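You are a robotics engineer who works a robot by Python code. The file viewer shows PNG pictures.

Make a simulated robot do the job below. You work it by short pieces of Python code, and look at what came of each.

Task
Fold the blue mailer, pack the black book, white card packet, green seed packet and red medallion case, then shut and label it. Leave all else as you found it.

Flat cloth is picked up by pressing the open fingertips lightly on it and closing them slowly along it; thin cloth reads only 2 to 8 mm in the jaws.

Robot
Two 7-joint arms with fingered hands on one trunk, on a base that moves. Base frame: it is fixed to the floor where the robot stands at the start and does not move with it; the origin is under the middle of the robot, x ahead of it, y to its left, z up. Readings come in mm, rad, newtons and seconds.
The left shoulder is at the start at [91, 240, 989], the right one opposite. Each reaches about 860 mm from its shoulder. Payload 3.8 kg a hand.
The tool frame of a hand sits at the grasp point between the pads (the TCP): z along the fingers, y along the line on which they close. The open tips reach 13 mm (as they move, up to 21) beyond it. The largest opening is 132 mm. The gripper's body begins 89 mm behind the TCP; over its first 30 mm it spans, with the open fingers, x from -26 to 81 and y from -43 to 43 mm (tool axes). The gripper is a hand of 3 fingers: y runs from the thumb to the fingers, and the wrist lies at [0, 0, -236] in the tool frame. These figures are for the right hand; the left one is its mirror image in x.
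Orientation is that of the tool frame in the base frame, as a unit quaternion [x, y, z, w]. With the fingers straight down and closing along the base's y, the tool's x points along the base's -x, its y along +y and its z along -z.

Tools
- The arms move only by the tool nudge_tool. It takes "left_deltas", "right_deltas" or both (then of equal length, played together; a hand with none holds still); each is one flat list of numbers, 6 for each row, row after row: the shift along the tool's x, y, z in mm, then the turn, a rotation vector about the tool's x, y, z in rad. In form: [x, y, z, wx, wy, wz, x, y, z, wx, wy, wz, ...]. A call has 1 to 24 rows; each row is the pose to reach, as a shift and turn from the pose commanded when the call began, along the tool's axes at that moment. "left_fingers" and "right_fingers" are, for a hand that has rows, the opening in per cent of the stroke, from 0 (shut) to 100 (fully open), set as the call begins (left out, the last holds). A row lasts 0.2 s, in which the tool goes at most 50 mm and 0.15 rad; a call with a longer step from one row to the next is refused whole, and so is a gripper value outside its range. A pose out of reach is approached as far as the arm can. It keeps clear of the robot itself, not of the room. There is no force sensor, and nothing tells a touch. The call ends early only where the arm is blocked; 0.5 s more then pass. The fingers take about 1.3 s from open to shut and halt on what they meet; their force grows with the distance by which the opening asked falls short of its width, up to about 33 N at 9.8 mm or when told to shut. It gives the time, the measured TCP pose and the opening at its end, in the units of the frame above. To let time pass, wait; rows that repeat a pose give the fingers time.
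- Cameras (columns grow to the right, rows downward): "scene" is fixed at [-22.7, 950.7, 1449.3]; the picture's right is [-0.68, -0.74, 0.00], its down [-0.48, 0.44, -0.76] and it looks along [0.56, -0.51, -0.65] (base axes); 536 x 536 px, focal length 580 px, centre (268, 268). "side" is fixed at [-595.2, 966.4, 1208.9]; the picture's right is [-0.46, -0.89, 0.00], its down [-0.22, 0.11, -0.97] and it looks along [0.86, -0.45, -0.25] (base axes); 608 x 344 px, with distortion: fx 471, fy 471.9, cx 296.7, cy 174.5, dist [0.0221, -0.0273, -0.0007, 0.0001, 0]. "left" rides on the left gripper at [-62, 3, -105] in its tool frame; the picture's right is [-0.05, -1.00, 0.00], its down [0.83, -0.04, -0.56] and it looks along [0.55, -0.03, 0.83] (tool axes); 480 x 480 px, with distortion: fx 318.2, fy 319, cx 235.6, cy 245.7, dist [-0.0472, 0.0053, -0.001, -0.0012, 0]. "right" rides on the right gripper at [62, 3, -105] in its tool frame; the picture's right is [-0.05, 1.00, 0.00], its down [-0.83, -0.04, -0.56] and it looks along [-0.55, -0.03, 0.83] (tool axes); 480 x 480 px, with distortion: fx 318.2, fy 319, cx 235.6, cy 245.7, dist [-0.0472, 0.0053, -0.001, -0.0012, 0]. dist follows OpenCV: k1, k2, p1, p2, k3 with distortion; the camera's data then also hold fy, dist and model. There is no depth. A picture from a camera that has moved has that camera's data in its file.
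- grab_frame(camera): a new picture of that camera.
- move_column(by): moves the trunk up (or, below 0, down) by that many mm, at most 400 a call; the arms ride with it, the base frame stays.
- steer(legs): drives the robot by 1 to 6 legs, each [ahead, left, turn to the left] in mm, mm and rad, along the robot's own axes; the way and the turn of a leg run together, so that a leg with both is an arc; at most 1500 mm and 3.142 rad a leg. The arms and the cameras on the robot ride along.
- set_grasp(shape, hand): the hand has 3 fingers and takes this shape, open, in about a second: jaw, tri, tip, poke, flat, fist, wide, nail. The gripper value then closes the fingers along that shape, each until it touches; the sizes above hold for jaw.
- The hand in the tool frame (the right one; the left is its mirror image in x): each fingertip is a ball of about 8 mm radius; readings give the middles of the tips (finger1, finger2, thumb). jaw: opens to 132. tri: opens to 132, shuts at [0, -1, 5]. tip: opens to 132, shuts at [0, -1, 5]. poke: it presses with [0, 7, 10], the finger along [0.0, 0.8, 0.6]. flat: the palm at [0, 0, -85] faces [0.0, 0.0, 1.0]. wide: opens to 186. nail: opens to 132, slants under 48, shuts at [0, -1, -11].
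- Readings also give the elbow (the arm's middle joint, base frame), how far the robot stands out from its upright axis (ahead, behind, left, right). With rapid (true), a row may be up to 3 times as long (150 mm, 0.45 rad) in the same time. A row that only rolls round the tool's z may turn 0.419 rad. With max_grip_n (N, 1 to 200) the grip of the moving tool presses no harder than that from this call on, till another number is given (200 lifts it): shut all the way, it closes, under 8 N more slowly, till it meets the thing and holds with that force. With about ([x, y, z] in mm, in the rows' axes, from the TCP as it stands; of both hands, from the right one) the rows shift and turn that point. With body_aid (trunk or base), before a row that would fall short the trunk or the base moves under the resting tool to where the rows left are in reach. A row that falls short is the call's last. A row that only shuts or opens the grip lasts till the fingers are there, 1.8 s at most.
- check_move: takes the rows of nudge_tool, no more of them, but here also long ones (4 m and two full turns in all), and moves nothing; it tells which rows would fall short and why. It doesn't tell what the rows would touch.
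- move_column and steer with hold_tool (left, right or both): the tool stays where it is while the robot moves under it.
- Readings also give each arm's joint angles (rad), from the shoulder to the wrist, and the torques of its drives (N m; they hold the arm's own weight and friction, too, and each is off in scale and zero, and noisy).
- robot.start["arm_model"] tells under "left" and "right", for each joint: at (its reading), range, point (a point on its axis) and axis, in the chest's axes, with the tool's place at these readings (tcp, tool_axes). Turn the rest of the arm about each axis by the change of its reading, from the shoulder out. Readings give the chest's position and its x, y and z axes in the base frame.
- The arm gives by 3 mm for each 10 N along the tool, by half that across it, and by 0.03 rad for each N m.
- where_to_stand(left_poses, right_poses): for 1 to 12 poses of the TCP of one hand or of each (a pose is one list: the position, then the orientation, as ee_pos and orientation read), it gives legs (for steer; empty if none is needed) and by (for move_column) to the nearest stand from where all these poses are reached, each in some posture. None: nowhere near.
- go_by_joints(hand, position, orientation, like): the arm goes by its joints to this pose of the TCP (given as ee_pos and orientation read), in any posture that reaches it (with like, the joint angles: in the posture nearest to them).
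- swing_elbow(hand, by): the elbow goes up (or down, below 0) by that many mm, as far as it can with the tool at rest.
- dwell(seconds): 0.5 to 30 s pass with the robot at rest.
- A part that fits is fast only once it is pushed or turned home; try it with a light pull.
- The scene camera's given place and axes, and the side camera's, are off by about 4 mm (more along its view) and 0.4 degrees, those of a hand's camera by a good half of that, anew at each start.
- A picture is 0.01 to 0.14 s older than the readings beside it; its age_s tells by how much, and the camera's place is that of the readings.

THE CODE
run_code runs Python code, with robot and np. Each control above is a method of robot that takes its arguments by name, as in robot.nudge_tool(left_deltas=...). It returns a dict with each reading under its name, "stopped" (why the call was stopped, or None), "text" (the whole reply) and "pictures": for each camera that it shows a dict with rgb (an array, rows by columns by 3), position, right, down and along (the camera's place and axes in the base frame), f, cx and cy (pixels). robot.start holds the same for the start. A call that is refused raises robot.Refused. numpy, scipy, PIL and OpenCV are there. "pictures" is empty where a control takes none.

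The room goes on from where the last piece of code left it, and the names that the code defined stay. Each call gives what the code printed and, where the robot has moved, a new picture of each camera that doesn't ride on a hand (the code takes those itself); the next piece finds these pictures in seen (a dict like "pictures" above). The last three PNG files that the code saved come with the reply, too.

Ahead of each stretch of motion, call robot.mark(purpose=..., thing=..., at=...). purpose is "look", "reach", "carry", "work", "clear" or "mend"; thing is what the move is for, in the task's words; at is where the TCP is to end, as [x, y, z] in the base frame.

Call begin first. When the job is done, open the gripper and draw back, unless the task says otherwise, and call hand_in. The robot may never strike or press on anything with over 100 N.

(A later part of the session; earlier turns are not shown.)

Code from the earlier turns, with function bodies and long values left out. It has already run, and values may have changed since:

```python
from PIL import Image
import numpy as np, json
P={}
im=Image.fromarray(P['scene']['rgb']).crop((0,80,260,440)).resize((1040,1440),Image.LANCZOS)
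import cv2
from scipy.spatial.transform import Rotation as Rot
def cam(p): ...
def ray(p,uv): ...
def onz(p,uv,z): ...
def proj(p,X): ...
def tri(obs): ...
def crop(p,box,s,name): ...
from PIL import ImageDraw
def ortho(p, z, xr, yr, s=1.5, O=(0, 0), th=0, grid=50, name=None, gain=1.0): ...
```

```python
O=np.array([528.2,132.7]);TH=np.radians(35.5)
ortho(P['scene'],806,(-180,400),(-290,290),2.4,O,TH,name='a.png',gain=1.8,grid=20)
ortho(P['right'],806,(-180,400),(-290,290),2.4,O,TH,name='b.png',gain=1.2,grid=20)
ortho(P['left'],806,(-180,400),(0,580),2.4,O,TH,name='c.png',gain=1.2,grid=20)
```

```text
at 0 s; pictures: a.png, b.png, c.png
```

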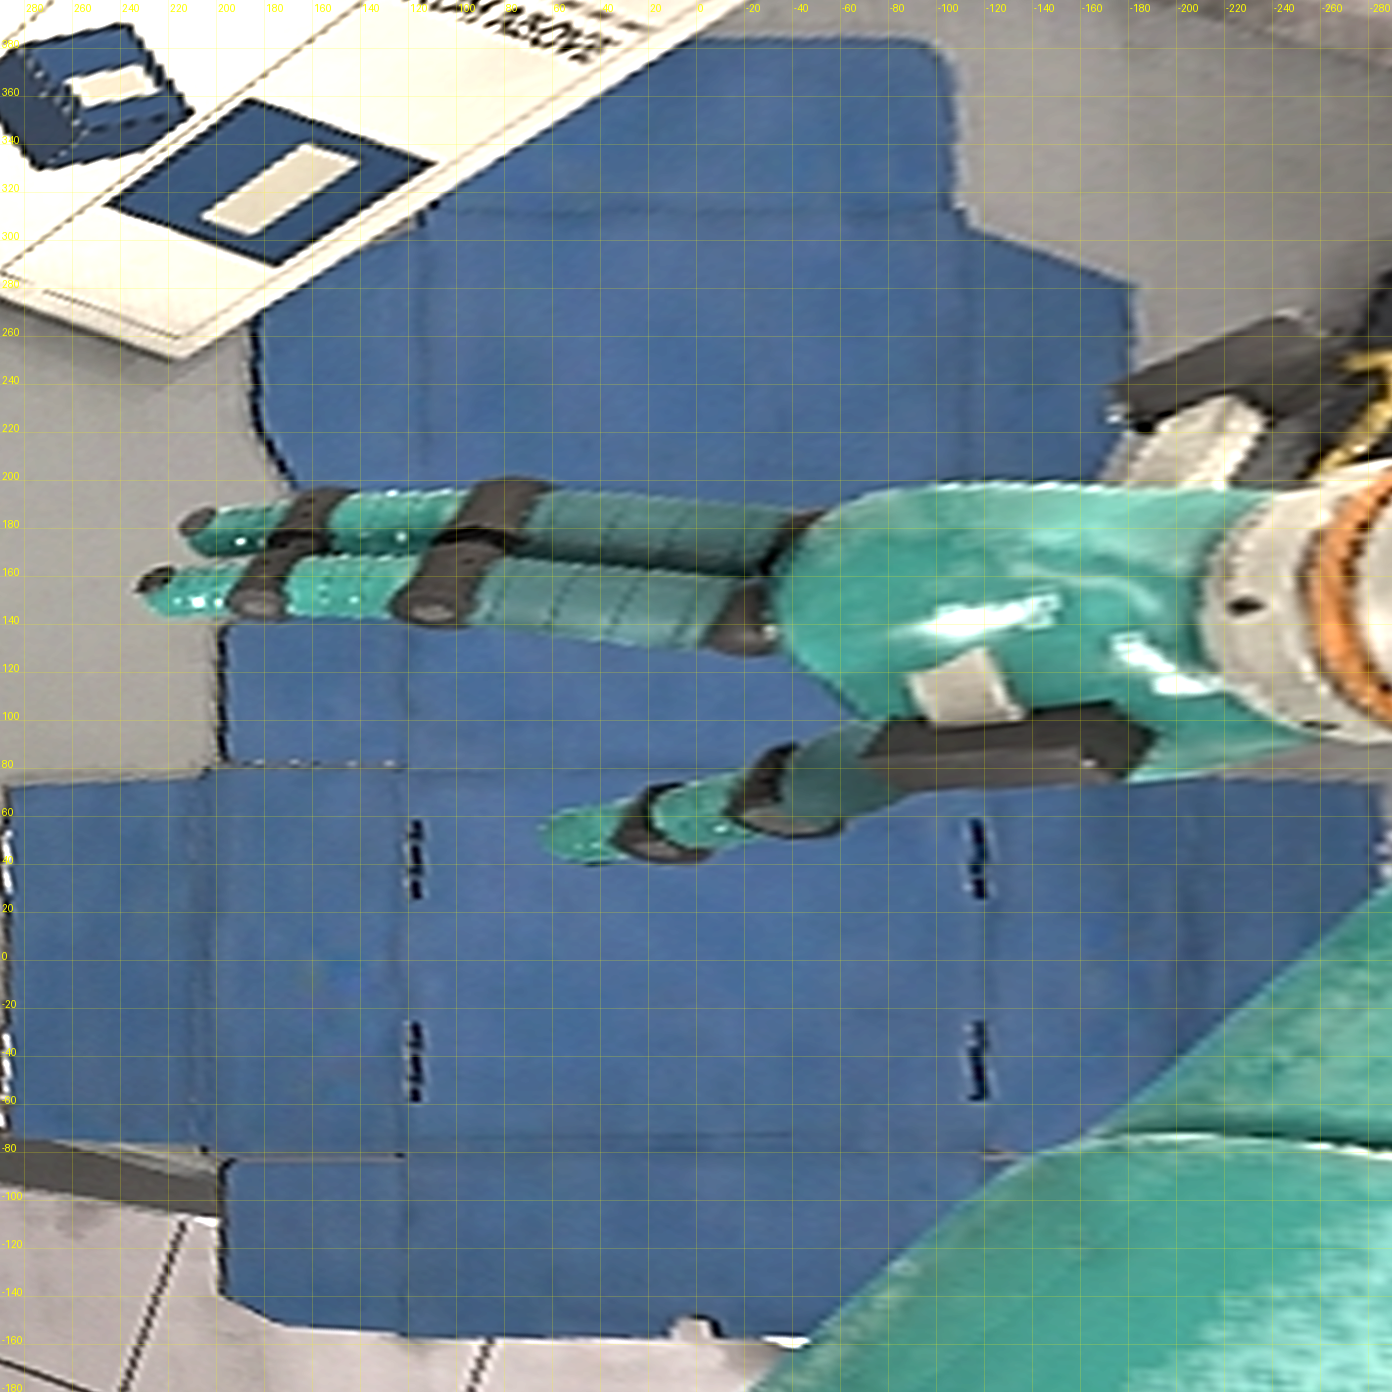

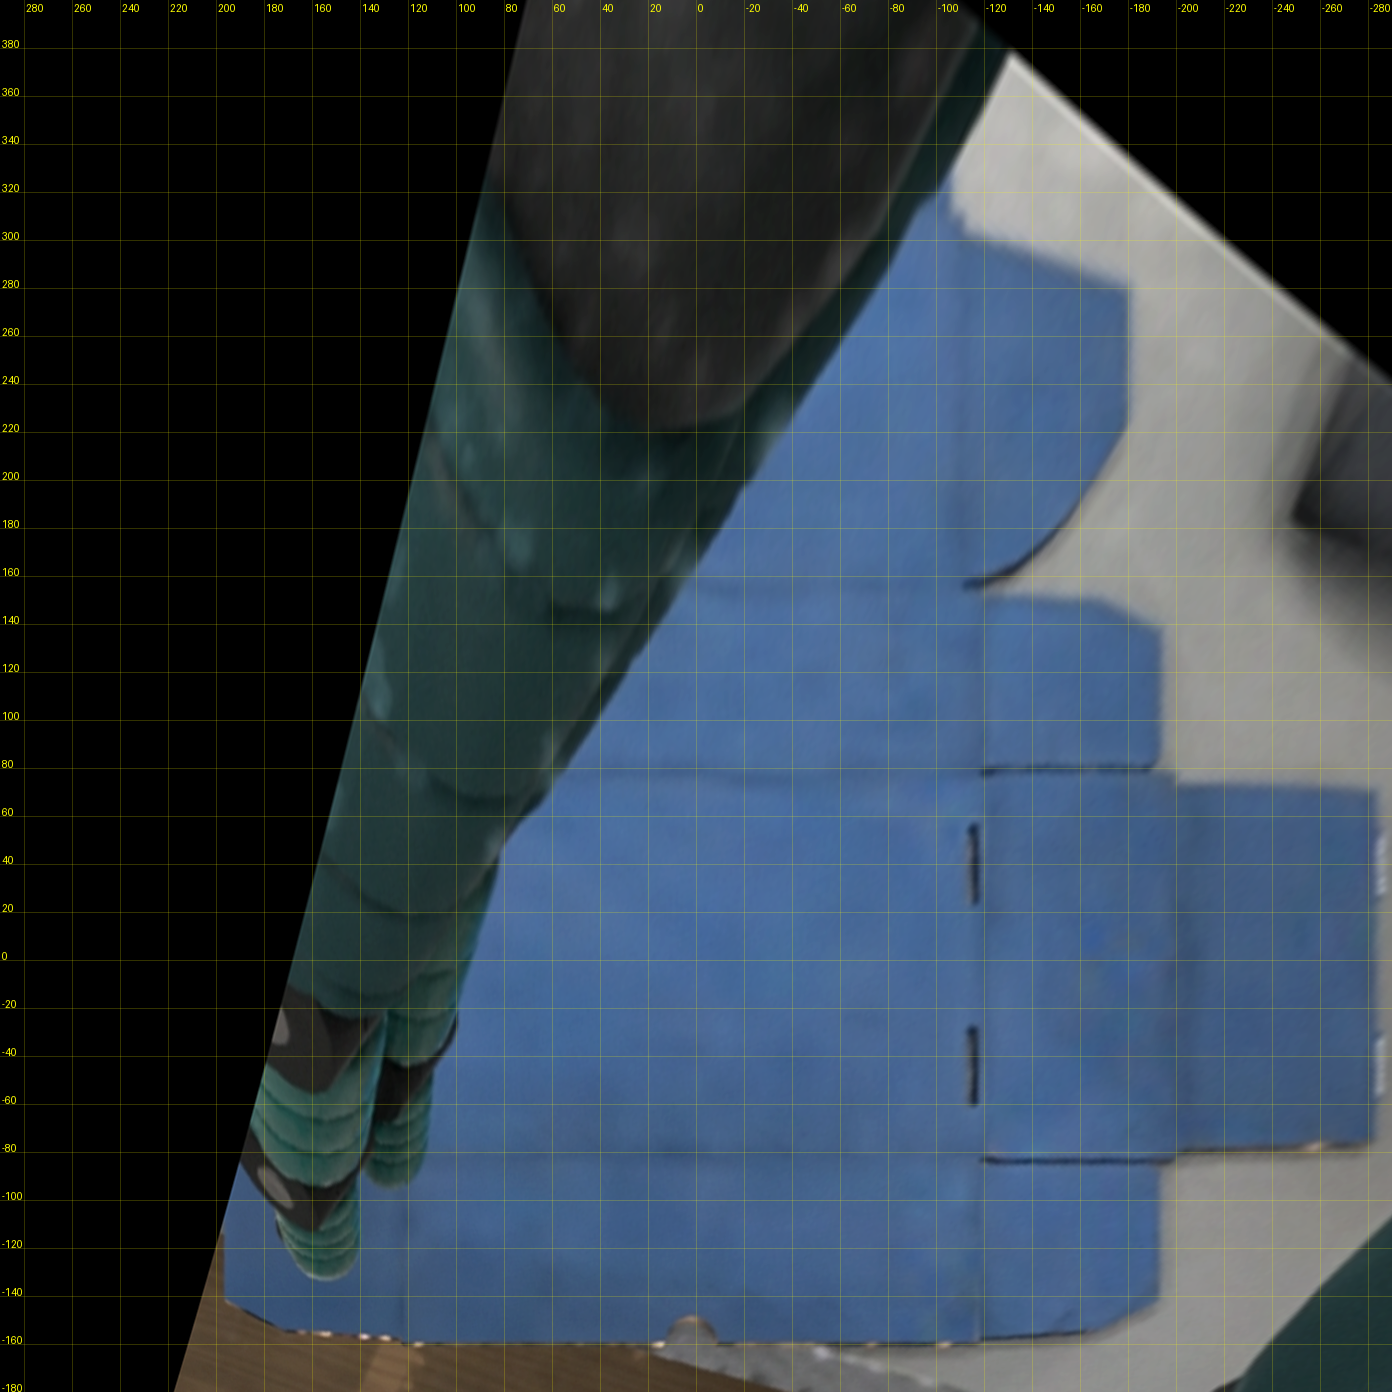

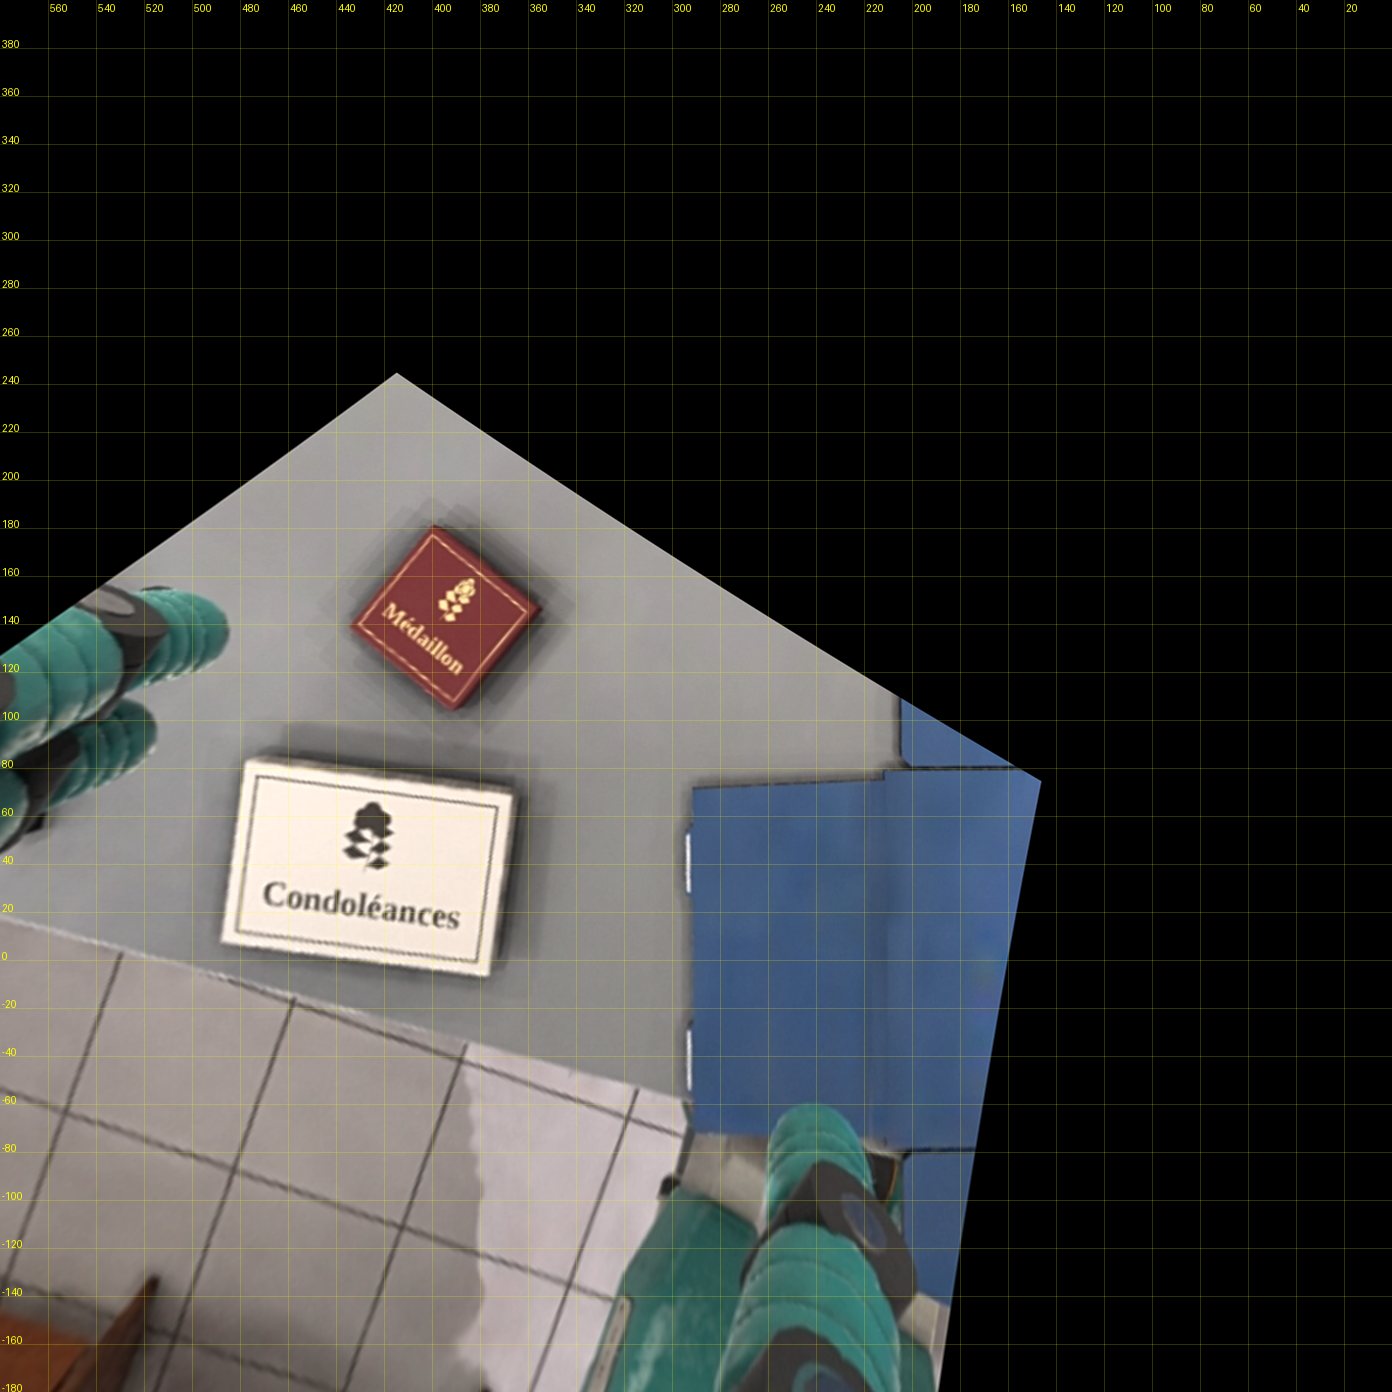

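```python
import time
def multi(p_name,n=8):
    a=[robot.grab_frame(camera=p_name)['pictures'][p_name] for i in range(n)]
    p=dict(a[-1]); p['rgb']=np.mean([x['rgb'] for x in a],0).round().astype(np.uint8); return p
S=multi('scene'); D=multi('side')
crop(S,(260,100,380,280),8,'a.png')
crop(D,(230,120,450,250),7,'b.png')
crop(P['left'],(0,160,120,330),7,'c.png')
print(tri([(S,(273,122)),(D,(329,147))]))
```

```text
(array([845.36821423, 109.82309   , 870.74998999]), [28.9, 28.9])
at 0 s; pictures: a.png, b.png, c.png
```

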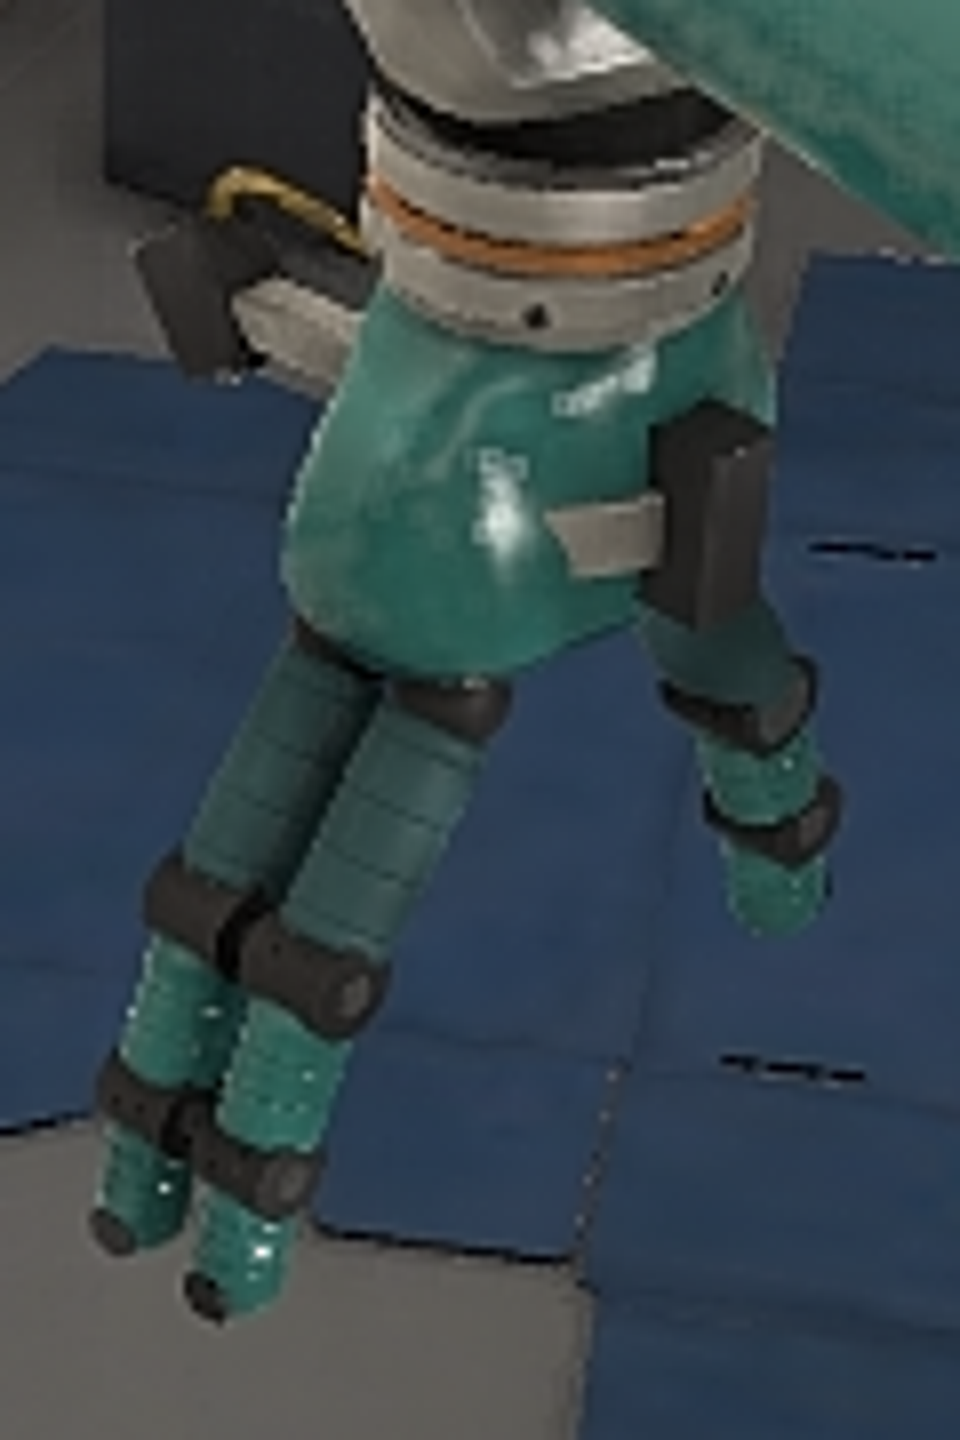

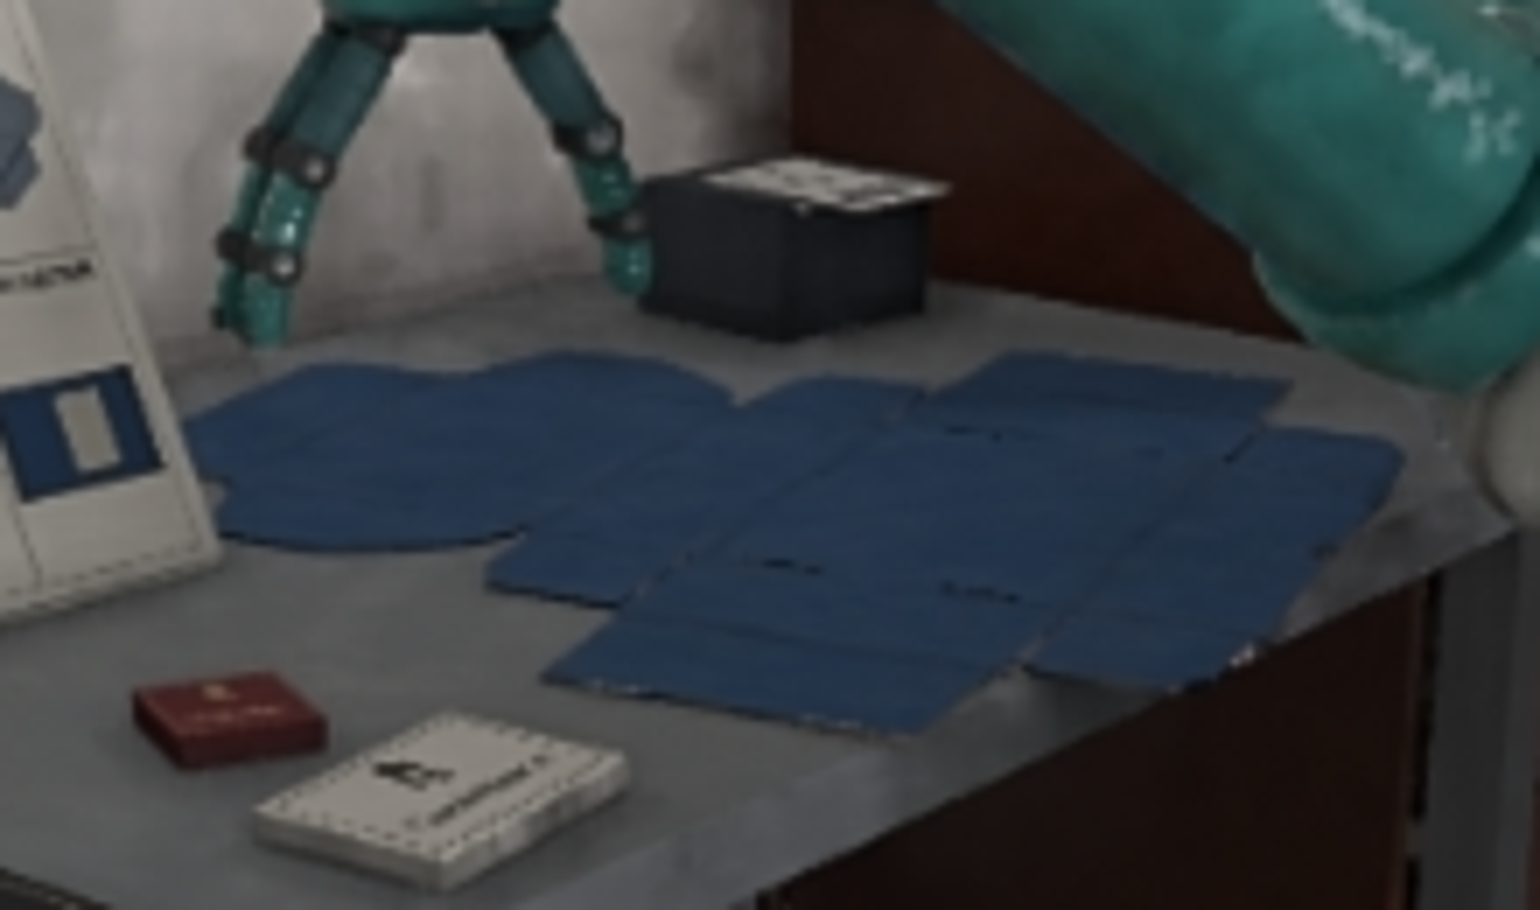

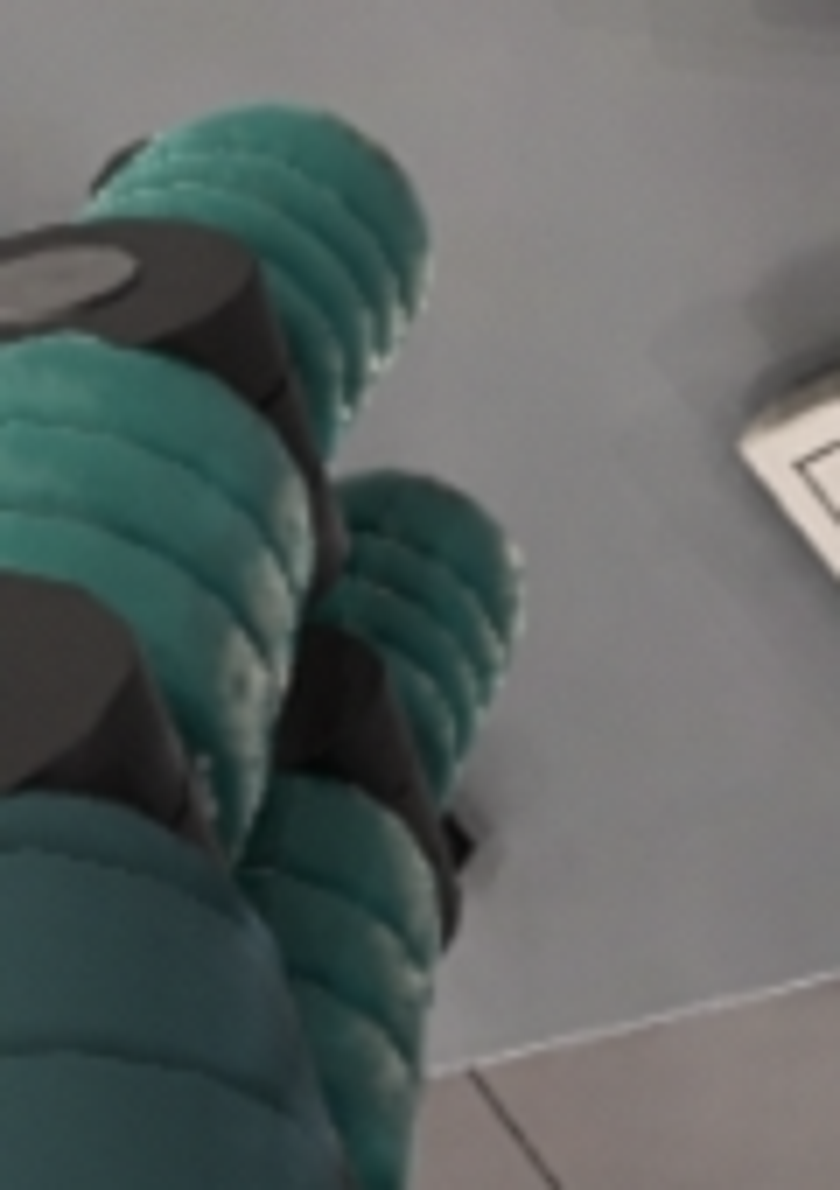

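```python
import scipy.optimize as so
from scipy.spatial.transform import Slerp
# table edge points
E=np.r_[onz(P['left'],[(62,313),(150,292),(250,267),(345,243)],806),onz(S,[(416,310),(386,380),(362,436)],806)]
print(E.round(1))
A=np.polyfit(E[:4,1],E[:4,0],1);print(np.degrees(np.arctan(-A[0])),A)
TA=np.radians(19.7)
RT=Rot.from_euler('z',TA).as_matrix()
def toT(X): return np.array(X,float)@RT
def frT(X): return np.array(X,float)@RT.T
print(toT(E).round(1))
print('right cam edge',toT(onz(P['right'],[(66,320),(150,288),(215,263)],806)).round(1))
# block
print('block',toT(onz(P['right'],[(246,464),(181,471)],806)).round(),toT(onz(D,[(230+790/7,120+340/7),(230+925/7,120+315/7),(230+650/7,120+312/7)],806)).round(), toT(onz(S,[(273,122)],806)).round())
for z in (870,875,880,885):
    print(z,toT(onz(D,[(230+790/7,120+208/7),(230+700/7,120+178/7),(230+800/7,120+158/7),(230+950/7,120+186/7),(230+855/7,120+213/7)],z)).round()[:,:2].tolist(), toT(onz(S,[(273,94),(287.5,92.5)],z)).round()[:,:2].tolist())
X,e=tri([(S,(289,12)),(D,(341,107))]);print('cab back',toT(X),e)
for z in (950,1000,1050): print(z,toT(onz(S,[(289,12),(470,41)],z)).round())
# finger joints of the left hand
def onx(p,uv,x):
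    c,v=ray(p,uv); t=(x-c[0])/v[:,0]; return c+v*t[:,None]
print(onx(D,[(230+385/7,120+35/7),(275,144),(270.7,158),(230+600/7,120+137/7),(230+632/7,120+222/7)],407.6-20)-[407.6,450,959.1])
print(onx(S,[(321.3,188.1),(304.4,224.1),(296.3,248.1)],407.6-22)-[407.6,450,959.1])
print(tri([(S,(260+715/8,100+455/8)),(D,(299,109))])[0]-[407.6,450,959.1])
crop(S,(270,0,536,180),5,'a.png'); crop(D,(320,60,540,260),6,'b.png')
```

```text
[[196.  641.3 806. ]
 [234.9 535.6 806. ]
 [274.7 430.4 806. ]
 [308.7 340.4 806. ]
 [301.4 338.2 806. ]
 [245.6 482.4 806. ]
 [209.4 575.8 806. ]]
20.564532765587295 [-3.75168977e-01  4.36254058e+02]
[[400.7 537.7 806. ]
 [401.7 425.1 806. ]
 [403.7 312.6 806. ]
 [405.4 216.4 806. ]
 [397.8 216.8 806. ]
 [393.8 371.4 806. ]
 [391.2 471.6 806. ]]
right cam edge [[ 399.9 -290.5  806. ]
 [ 395.4 -185.7  806. ]
 [ 392.3 -116.3  806. ]]
block [[ 791. -244.  806.]
 [ 775. -358.  806.]] [[ 779. -235.  806.]
 [ 760. -331.  806.]
 [ 874. -236.  806.]] [[ 895. -252.  806.]]
870 [[798.0, -259.0], [887.0, -293.0], [883.0, -379.0], [772.0, -367.0], [765.0, -271.0]] [[903.0, -266.0], [876.0, -290.0]]
875 [[783.0, -239.0], [870.0, -272.0], [867.0, -357.0], [757.0, -345.0], [751.0, -251.0]] [[898.0, -256.0], [871.0, -280.0]]
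880 [[768.0, -219.0], [853.0, -252.0], [850.0, -335.0], [742.0, -323.0], [736.0, -230.0]] [[893.0, -246.0], [866.0, -269.0]]
885 [[753.0, -198.0], [837.0, -231.0], [834.0, -313.0], [727.0, -301.0], [721.0, -210.0]] [[887.0, -236.0], [861.0, -259.0]]
cab back [ 952.59831338 -444.2953389  1001.23063412] [0.8, 0.8]
950 [[1028. -601.  950.]
 [ 535. -604.  950.]]
1000 [[ 955. -450. 1000.]
 [ 512. -453. 1000.]]
1050 [[ 882. -300. 1050.]
 [ 488. -302. 1050.]]
[[-20.          33.96989434  91.1166735 ]
 [-20.          60.24365583  48.46310643]
 [-20.          71.73165373  16.29934153]
 [-20.         -49.07864731  49.97058902]
 [-20.         -62.41740186  18.6441255 ]]
[[-22.          37.17262874  97.24949213]
 [-22.          64.57536386  55.44362991]
 [-22.          77.56324319  23.5909086 ]]
[-30.24484827   0.68874456 128.9200648 ]
at 0 s; pictures: a.png, b.png
```

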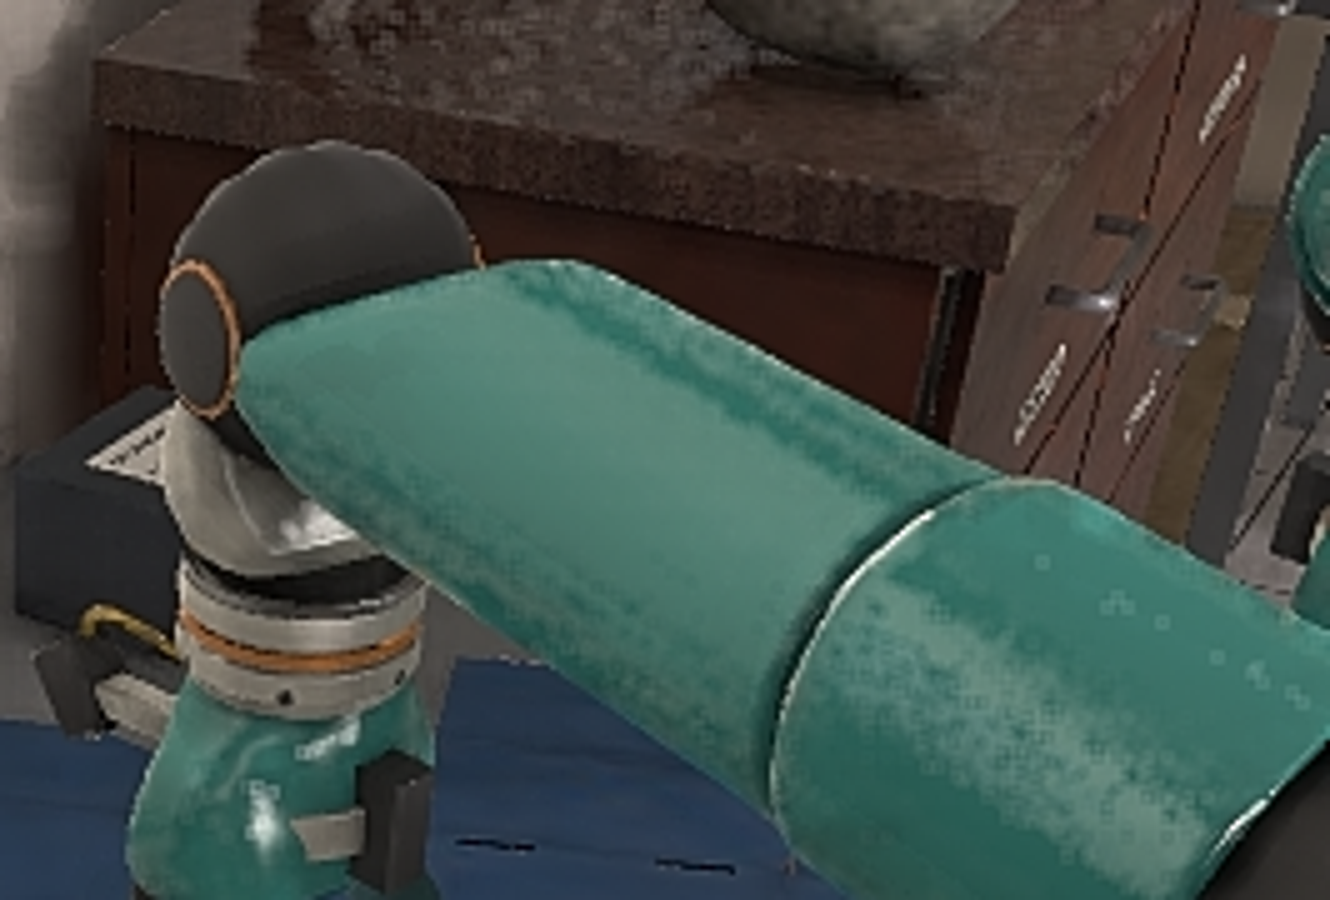

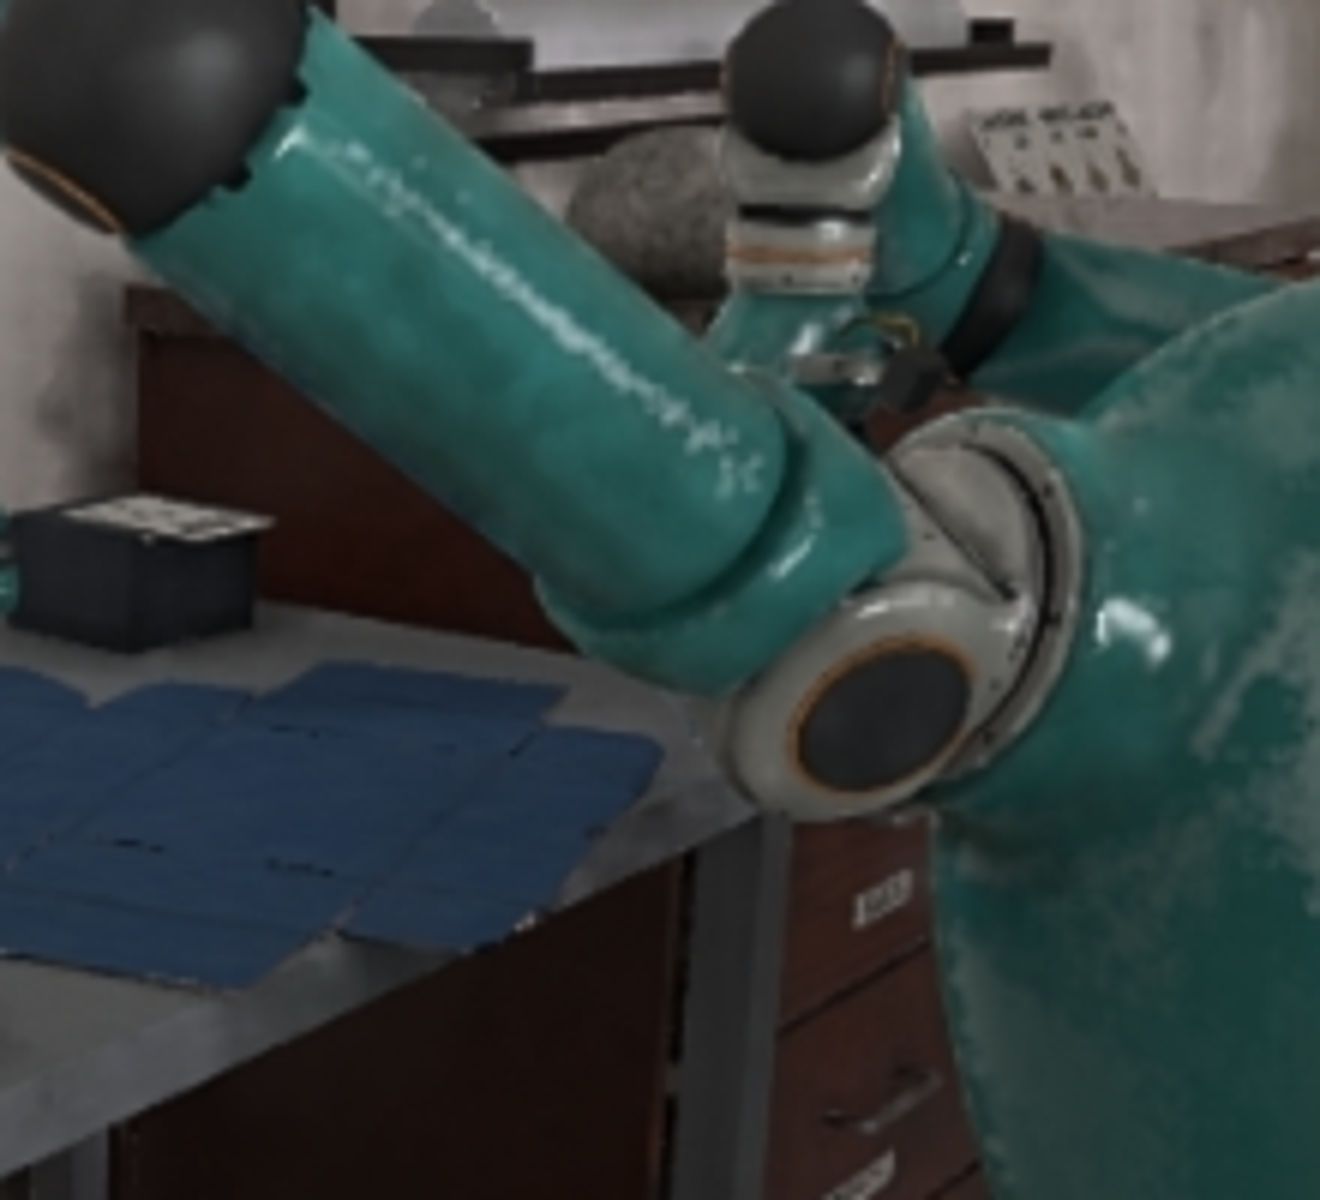

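```python
AM=robot.start['arm_model']
ST={'r':robot.start}
def unit(v): v=np.array(v,float); return v/np.linalg.norm(v)
def ori(z,y):
    z=unit(z); y=np.array(y,float); y=unit(y-z*(y@z)); return np.c_[np.cross(y,z),y,z]
def Rx(a): return Rot.from_euler('x',a,degrees=True).as_matrix()
def Ry(a): return Rot.from_euler('y',a,degrees=True).as_matrix()
def Rz(a): return Rot.from_euler('z',a,degrees=True).as_matrix()
def meas(h,r=None):
    r=r or ST['r']; return toT(r[h+'_ee_pos']), RT.T@Rot.from_quat(r[h+'_orientation']).as_matrix()
CMD={h:meas(h) for h in('left','right')}
def chest(r=None):
    r=r or ST['r']; return toT(r['chest position']), RT.T@np.array(r['chest axes']).T
def fk(h,q,ch=None):
    m=AM[h]; R=np.eye(3); t=np.zeros(3); pts=[];ax=[]
    for i in range(7):
        p=np.array(m['point'][i]);a=unit(m['axis'][i]); pts.append(R@p+t); ax.append(R@a)
        Ri=Rot.from_rotvec(a*(q[i]-m['at'][i])).as_matrix(); t=t+R@(p-Ri@p); R=R@Ri
    cp,cR=ch or chest()
    return cR@(R@np.array(m['tcp'])+t)+cp, cR@R@np.array(m['tool_axes']).T, np.array(pts)@cR.T+cp, np.array(ax)@cR.T
def ik(h,p,R,q0,ch=None,it=60,center=0.0):
    q=np.array(q0,float); lo,hi=np.array(AM[h]['range']).T
    for k in range(it):
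        P_,R_,pts,ax=fk(h,q,ch); e=np.r_[(p-P_)/300,Rot.from_matrix(R@R_.T).as_rotvec()]
        J=np.r_[np.cross(ax,P_-pts).T/300,ax.T]
        s=(q-(lo+hi)/2)/((hi-lo)/2); w=1/(1+20*np.abs(s)**8)
        Ji=(w[:,None]*J.T)@np.linalg.inv(J@(w[:,None]*J.T)+1e-4*np.eye(6))
        dq=Ji@e+(np.eye(7)-Ji@J)@(-center*s**5)*(k<it-10)
        q=np.clip(q+dq*min(1,0.3/(np.abs(dq).max()+1e-9)),lo+.02,hi-.02)
        if np.linalg.norm(e)<1e-4 and center==0:break
    return q,np.linalg.norm(e[:3])*300,np.linalg.norm(e[3:])
for h in('left','right'):
    print(fk(h,robot.start[h+'_joint angles'])[0].round(1),CMD[h][0].round(1),fk(h,robot.start[h+'_joint angles'])[2].round().tolist())
def lerp(a,b,s):
    return a[0]+(b[0]-a[0])*s, Rot.from_rotvec(Rot.from_matrix(b[1]@a[1].T).as_rotvec()*s).as_matrix()@a[1]
def nrows(a,b,v,w):
    return max(1,int(np.ceil(max(np.linalg.norm(b[0]-a[0])/v,Rot.from_matrix(b[1]@a[1].T).magnitude()/w)-1e-6)))
def dense(paths,v=35,w=0.13,start=None):
    # paths: {hand:[pose,...]} equal length; returns per-row poses
    start=start or CMD; out={h:[] for h in paths}; prev={h:start[h] for h in paths}
    for i in range(len(next(iter(paths.values())))):
        vi=v[i] if hasattr(v,'__len__') else v
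        n=max(nrows(prev[h],paths[h][i],vi,w) for h in paths)
        for h in paths:
            out[h]+=[lerp(prev[h],paths[h][i],(k+1)/n) for k in range(n)]; prev[h]=paths[h][i]
    return out
def deltas(c,poses):
    o=[]
    for p,R in poses: o+=list(c[1].T@(p-c[0]))+list(Rot.from_matrix(c[1].T@R).as_rotvec())
    return [round(float(x),5) for x in o]
def status(r=None):
    r=r or ST['r']
    for h in('left','right'):
        p,R=meas(h,r); print(h,'pos',p.round(1),'err',(p-CMD[h][0]).round(1),'rot',np.degrees(Rot.from_matrix(R@CMD[h][1].T).as_rotvec()).round(1),'w',r[h+'_grip_width'],'q',np.round(r[h+'_joint angles'],2).tolist(),'elbow',toT(r[h+'_elbow']).round())
    print('t',r['clock'],'stopped',r['stopped'],'chest',toT(r['chest position']).round())
def go(left=None,right=None,lf=None,rf=None,v=35,w=0.13,quiet=False,**kw):
    paths={h:[(np.array(p,float),R) for p,R in x] for h,x in(('left',left),('right',right)) if x}
    rows=dense(paths,v,w); n=len(next(iter(rows.values()))); nch=int(np.ceil(n/24)); sz=int(np.ceil(n/nch))
    for i in range(0,n,sz):
        a={h+'_deltas':deltas(CMD[h],rows[h][i:i+sz]) for h in rows}
        if i==0:
            if lf is not None:a['left_fingers']=lf
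            if rf is not None:a['right_fingers']=rf
        r=robot.nudge_tool(**a,**kw); ST['r']=r
        if r['stopped']:
            print('STOPPED',r['text'][:900])
            for h in rows: CMD[h]=meas(h)
            break
        for h in rows: CMD[h]=rows[h][i:i+sz][-1]
    if not quiet: status()
    return r
def check(left=None,right=None):
    paths={h:[(np.array(p,float),R) for p,R in x] for h,x in(('left',left),('right',right)) if x}
    r=robot.check_move(**{h+'_deltas':deltas(CMD[h],paths[h]) for h in paths}); print(r['text'][:1200]); return r
def mark(purpose,thing,p): robot.mark(purpose=purpose,thing=thing,at=[round(float(x),1) for x in frT(p)])
def pose7(p,R): return [float(x) for x in list(frT(p))+list(Rot.from_matrix(RT@R).as_quat())]
DN=ori([0,0,-1],[0,1,0])
r=robot.where_to_stand(left_poses=[pose7([735,105,808],DN)],right_poses=[pose7([465,-60,815],Ry(-25)@DN)]); print(r['text'])
print((Ry(-25)@DN)[:,2])
```

```text
[536.9 286.6 957.8] [535.4 286.3 959.1] [[127.0, 140.0, 990.0], [167.0, 196.0, 988.0], [192.0, 271.0, 1044.0], [277.0, 434.0, 1178.0], [369.0, 400.0, 1195.0], [537.0, 287.0, 1194.0], [537.0, 287.0, 1139.0]]
[298.8 -59.  926.4] [298.5 -59.4 927. ] [[9.0, -188.0, 990.0], [18.0, -254.0, 1007.0], [109.0, -285.0, 1014.0], [330.0, -331.0, 1043.0], [339.0, -242.0, 1087.0], [298.0, -59.0, 1163.0], [298.0, -59.0, 1108.0]]
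legs: [[75.0, 75.0, 0.0]]
by: 0.0
[ 0.42261826  0.         -0.90630779]
at 0 s; pictures: scene, side
```

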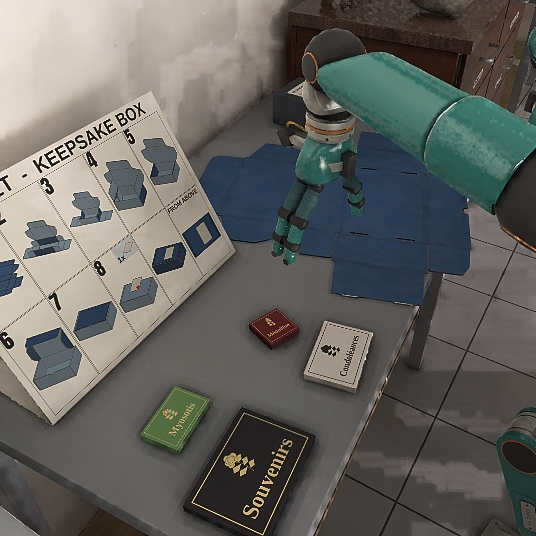

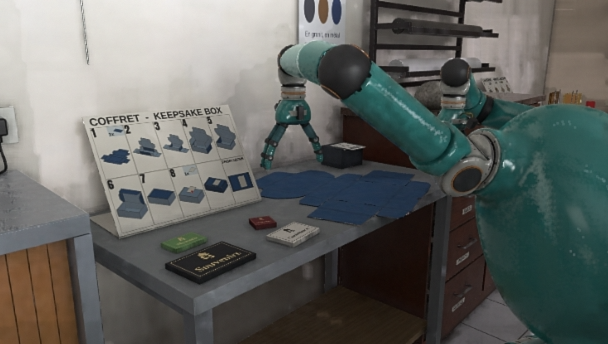

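```python
def drive(d,t,head=None,**kw):
    x,y,h=ST['r']['robot x, y, heading']; head=TA if head is None else head
    dl=Rot.from_euler('z',-h).as_matrix()@(frT([d,t,0])-[x,y,0]); th=head-h
    V=np.eye(2) if abs(th)<1e-4 else np.array([[np.sin(th),-(1-np.cos(th))],[1-np.cos(th),np.sin(th)]])/th
    a=np.linalg.solve(V,dl[:2]); r=robot.steer(legs=[[float(a[0]),float(a[1]),float(th)]],**kw); ST['r']=r
    for k in CMD: CMD[k]=meas(k)
    x,y,h=r['robot x, y, heading']; print('robot at',toT([x,y,0]).round(1),np.degrees(h-TA).round(2),r['stands out']); status(); return r
mark('reach','blue mailer',[381,-5,927])
r=drive(80,-50)
print(r['text'])
def snap(*cs):
    for c in cs or ('scene','side','left','right'): P[c]=robot.grab_frame(camera=c)['pictures'][c]
def show(cs=('left','right'),s=1.6,name='h.png'):
    ims=[Image.fromarray(P[c]['rgb']) for c in cs]; ims=[i.resize((int(i.width*s),int(i.height*s)),Image.BICUBIC) for i in ims]
    o=Image.new('RGB',(sum(i.width for i in ims),max(i.height for i in ims)));x=0
    for i in ims:o.paste(i,(x,0));x+=i.width
    o.save(name)
P0=dict(P); P0['scene']=S; P0['side']=D
snap(); show()
```

```text
robot at [ 82.3 -47.3   0. ] 0.47 [496.0, 289.0, 575.0, 300.0]
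left pos [488.2 405.5 958.8] err [0. 0. 0.] rot [0. 0. 0.] w 131.8 q [0.99, 2.27, -0.32, 1.8, -0.94, 1.56, -1.32] elbow [ 192.  455. 1177.]
right pos [ 3.811e+02 -3.000e-01  9.264e+02] err [0. 0. 0.] rot [0. 0. 0.] w 132.0 q [2.19, 0.46, -0.85, 2.04, 1.86, -1.96, 0.56] elbow [ 504. -247. 1045.]
t 1.8 stopped None chest [ 137.  -47. 1001.]
clock: 1.8
left_ee_pos: [322.9, 546.3, 958.8]
left_orientation: [-0.174, 0.985, 0.0, 0.0]
left_grip_width: 131.8
left_shape: jaw
left_fingertips: [[-12.4, 74.4, 4.8], [12.0, 74.2, 4.9], [-0.1, -75.4, 4.1]]
left_joint angles: [0.988, 2.272, -0.325, 1.796, -0.937, 1.564, -1.321]
left_joint torques: [3.33, 11.24, 5.72, -2.87, -0.18, -0.05, -0.03]
left_elbow: [26.9, 493.4, 1177.0]
right_ee_pos: [358.9, 128.2, 926.4]
right_orientation: [-0.174, 0.985, 0.0, 0.0]
right_grip_width: 132.0
right_shape: jaw
right_fingertips: [[12.4, 73.6, 5.0], [-12.0, 74.0, 4.8], [-0.3, -74.8, 4.7]]
right_joint angles: [2.19, 0.457, -0.85, 2.042, 1.862, -1.957, 0.565]
right_joint torques: [10.29, 1.59, 6.28, -1.24, 0.03, 0.17, 0.19]
right_elbow: [557.6, -62.3, 1045.3]
trunk travel left (down, up): [-300.0, 182.0]
robot x, y, heading: [93.4, -16.8, 0.352]
stands out: [496.0, 289.0, 575.0, 300.0]
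chest position: [144.8, 1.6, 1001.1]
chest axes: [[0.7921, 0.2889, -0.5377], [-0.3426, 0.9395, 0.0001], [0.5051, 0.1842, 0.8432]]
at 2 s; pictures: scene, side, h.png
```

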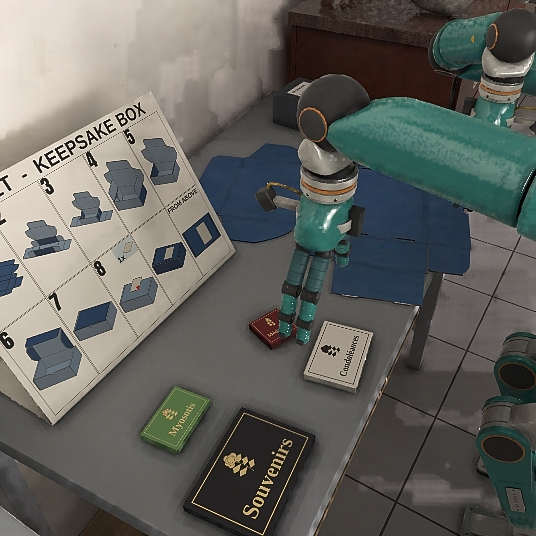

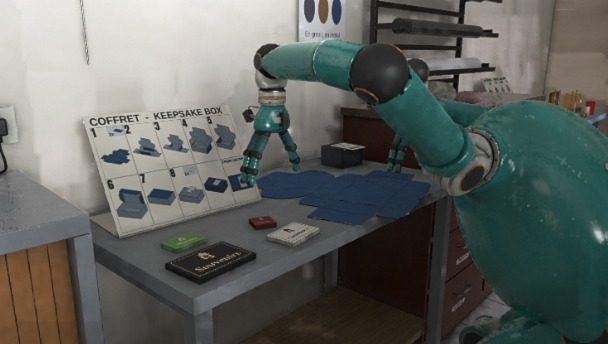

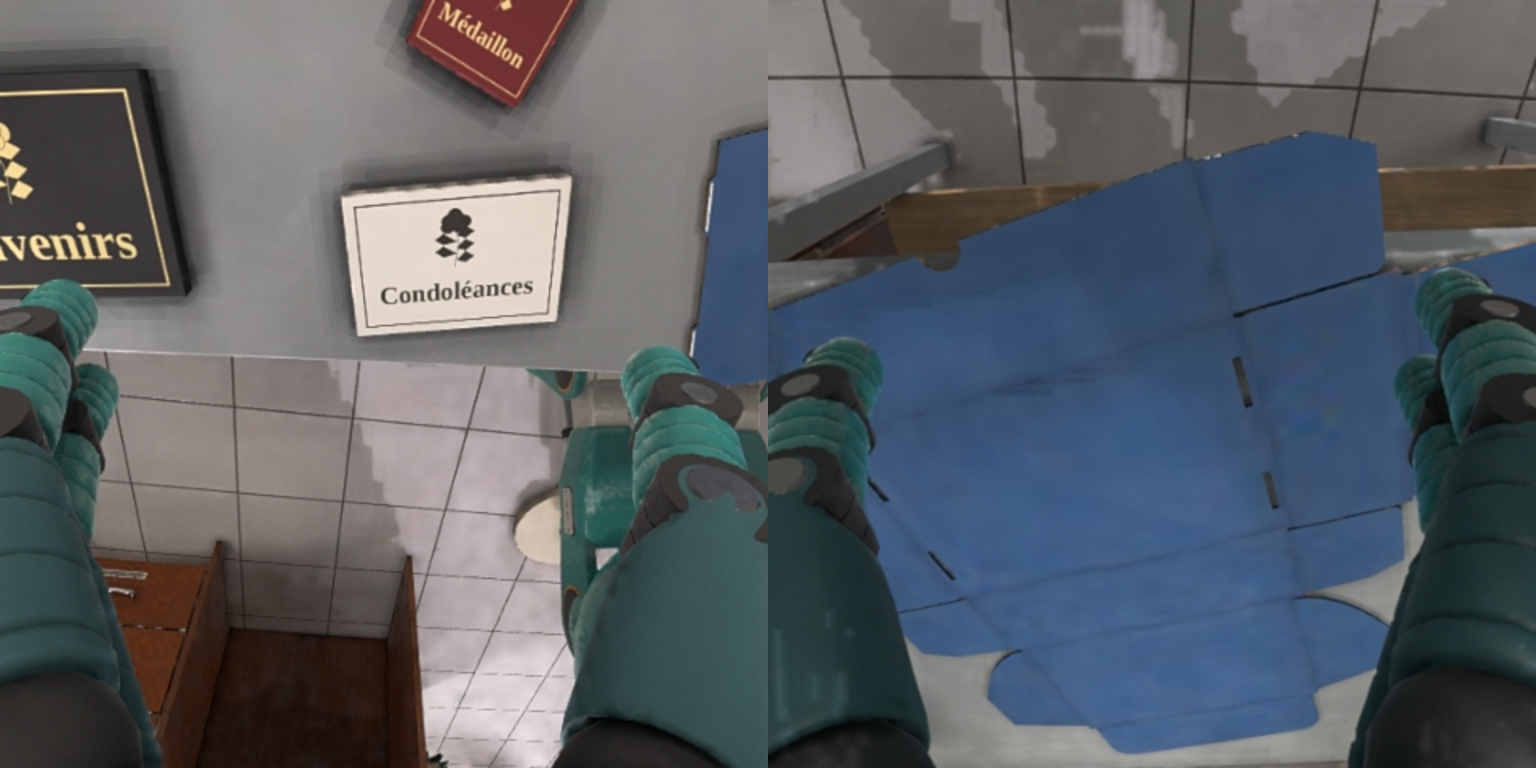

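```python
P1=dict(P)
a=ortho(P0['right'],806,(-180,400),(-290,290),1.3,O,TH,gain=1.2,grid=20)
b=ortho(P1['right'],806,(-180,400),(-290,290),2.4,O,TH,gain=1.4,grid=20,name='b.png')
for nm,u0,u1 in [('notch',(248,245),((958-768)/1.6,242/1.6)),('slot',(253,393.5),((868-768)/1.6,479/1.6)),('slot2',(268,403),((954-768)/1.6,579/1.6)),('slot2a',(253,393.5),((930-768)/1.6,552/1.6)),('earcorner',(467,128),((1376-768)/1.6,143/1.6)),('cut',(276,411.5),((963-768)/1.6,599/1.6))]:
    X,e=tri([(P0['right'],u0),(P1['right'],u1)]);print(nm,toT(X).round(1),e)
for nm,u0,u1 in [('w1',(213,174),(572/1.6,176/1.6)),('w2',(248,243),(556/1.6,321/1.6)),('w3',(151,280.5),(358/1.6,336/1.6)),('w4',(106,223),(341/1.6,198/1.6)),('blue',(290,121.5),(718/1.6,140/1.6))]:
    X,e=tri([(P0['left'],u0),(P1['left'],u1)]);print(nm,toT(X).round(1),e)
X,e=tri([(P1['scene'],(505,445)),(P1['left'],(566/1.6,378/1.6))]);print('knee',toT(X).round(),e)
crop(P1['right'],(240,60,480,360),5,'a.png')
```

```text
notch [386.6 -83.  805.5] [0.9, 0.9]
slot [ 440.  -101.2  904.6] [3.2, 3.2]
slot2 [ 625.1 -147.4  806.9] [0.5, 0.5]
slot2a [ 596.4 -157.2  806.5] [1.1, 1.1]
earcorner [353.4  96.8 806.4] [1.1, 1.1]
cut [ 638.2 -141.7  813.7] [0.1, 0.1]
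w1 [509.6 315.7 810.7] [0.0, 0.0]
w2 [436.2 305.8 812.4] [0.3, 0.3]
w3 [420.8 413.1 812.9] [0.2, 0.2]
w4 [493.5 424.1 811.9] [0.6, 0.6]
blue [529.6 244.9 799.9] [0.2, 0.2]
knee [187. 121. 453.] [2.1, 2.1]
at 2 s; pictures: b.png, a.png
```

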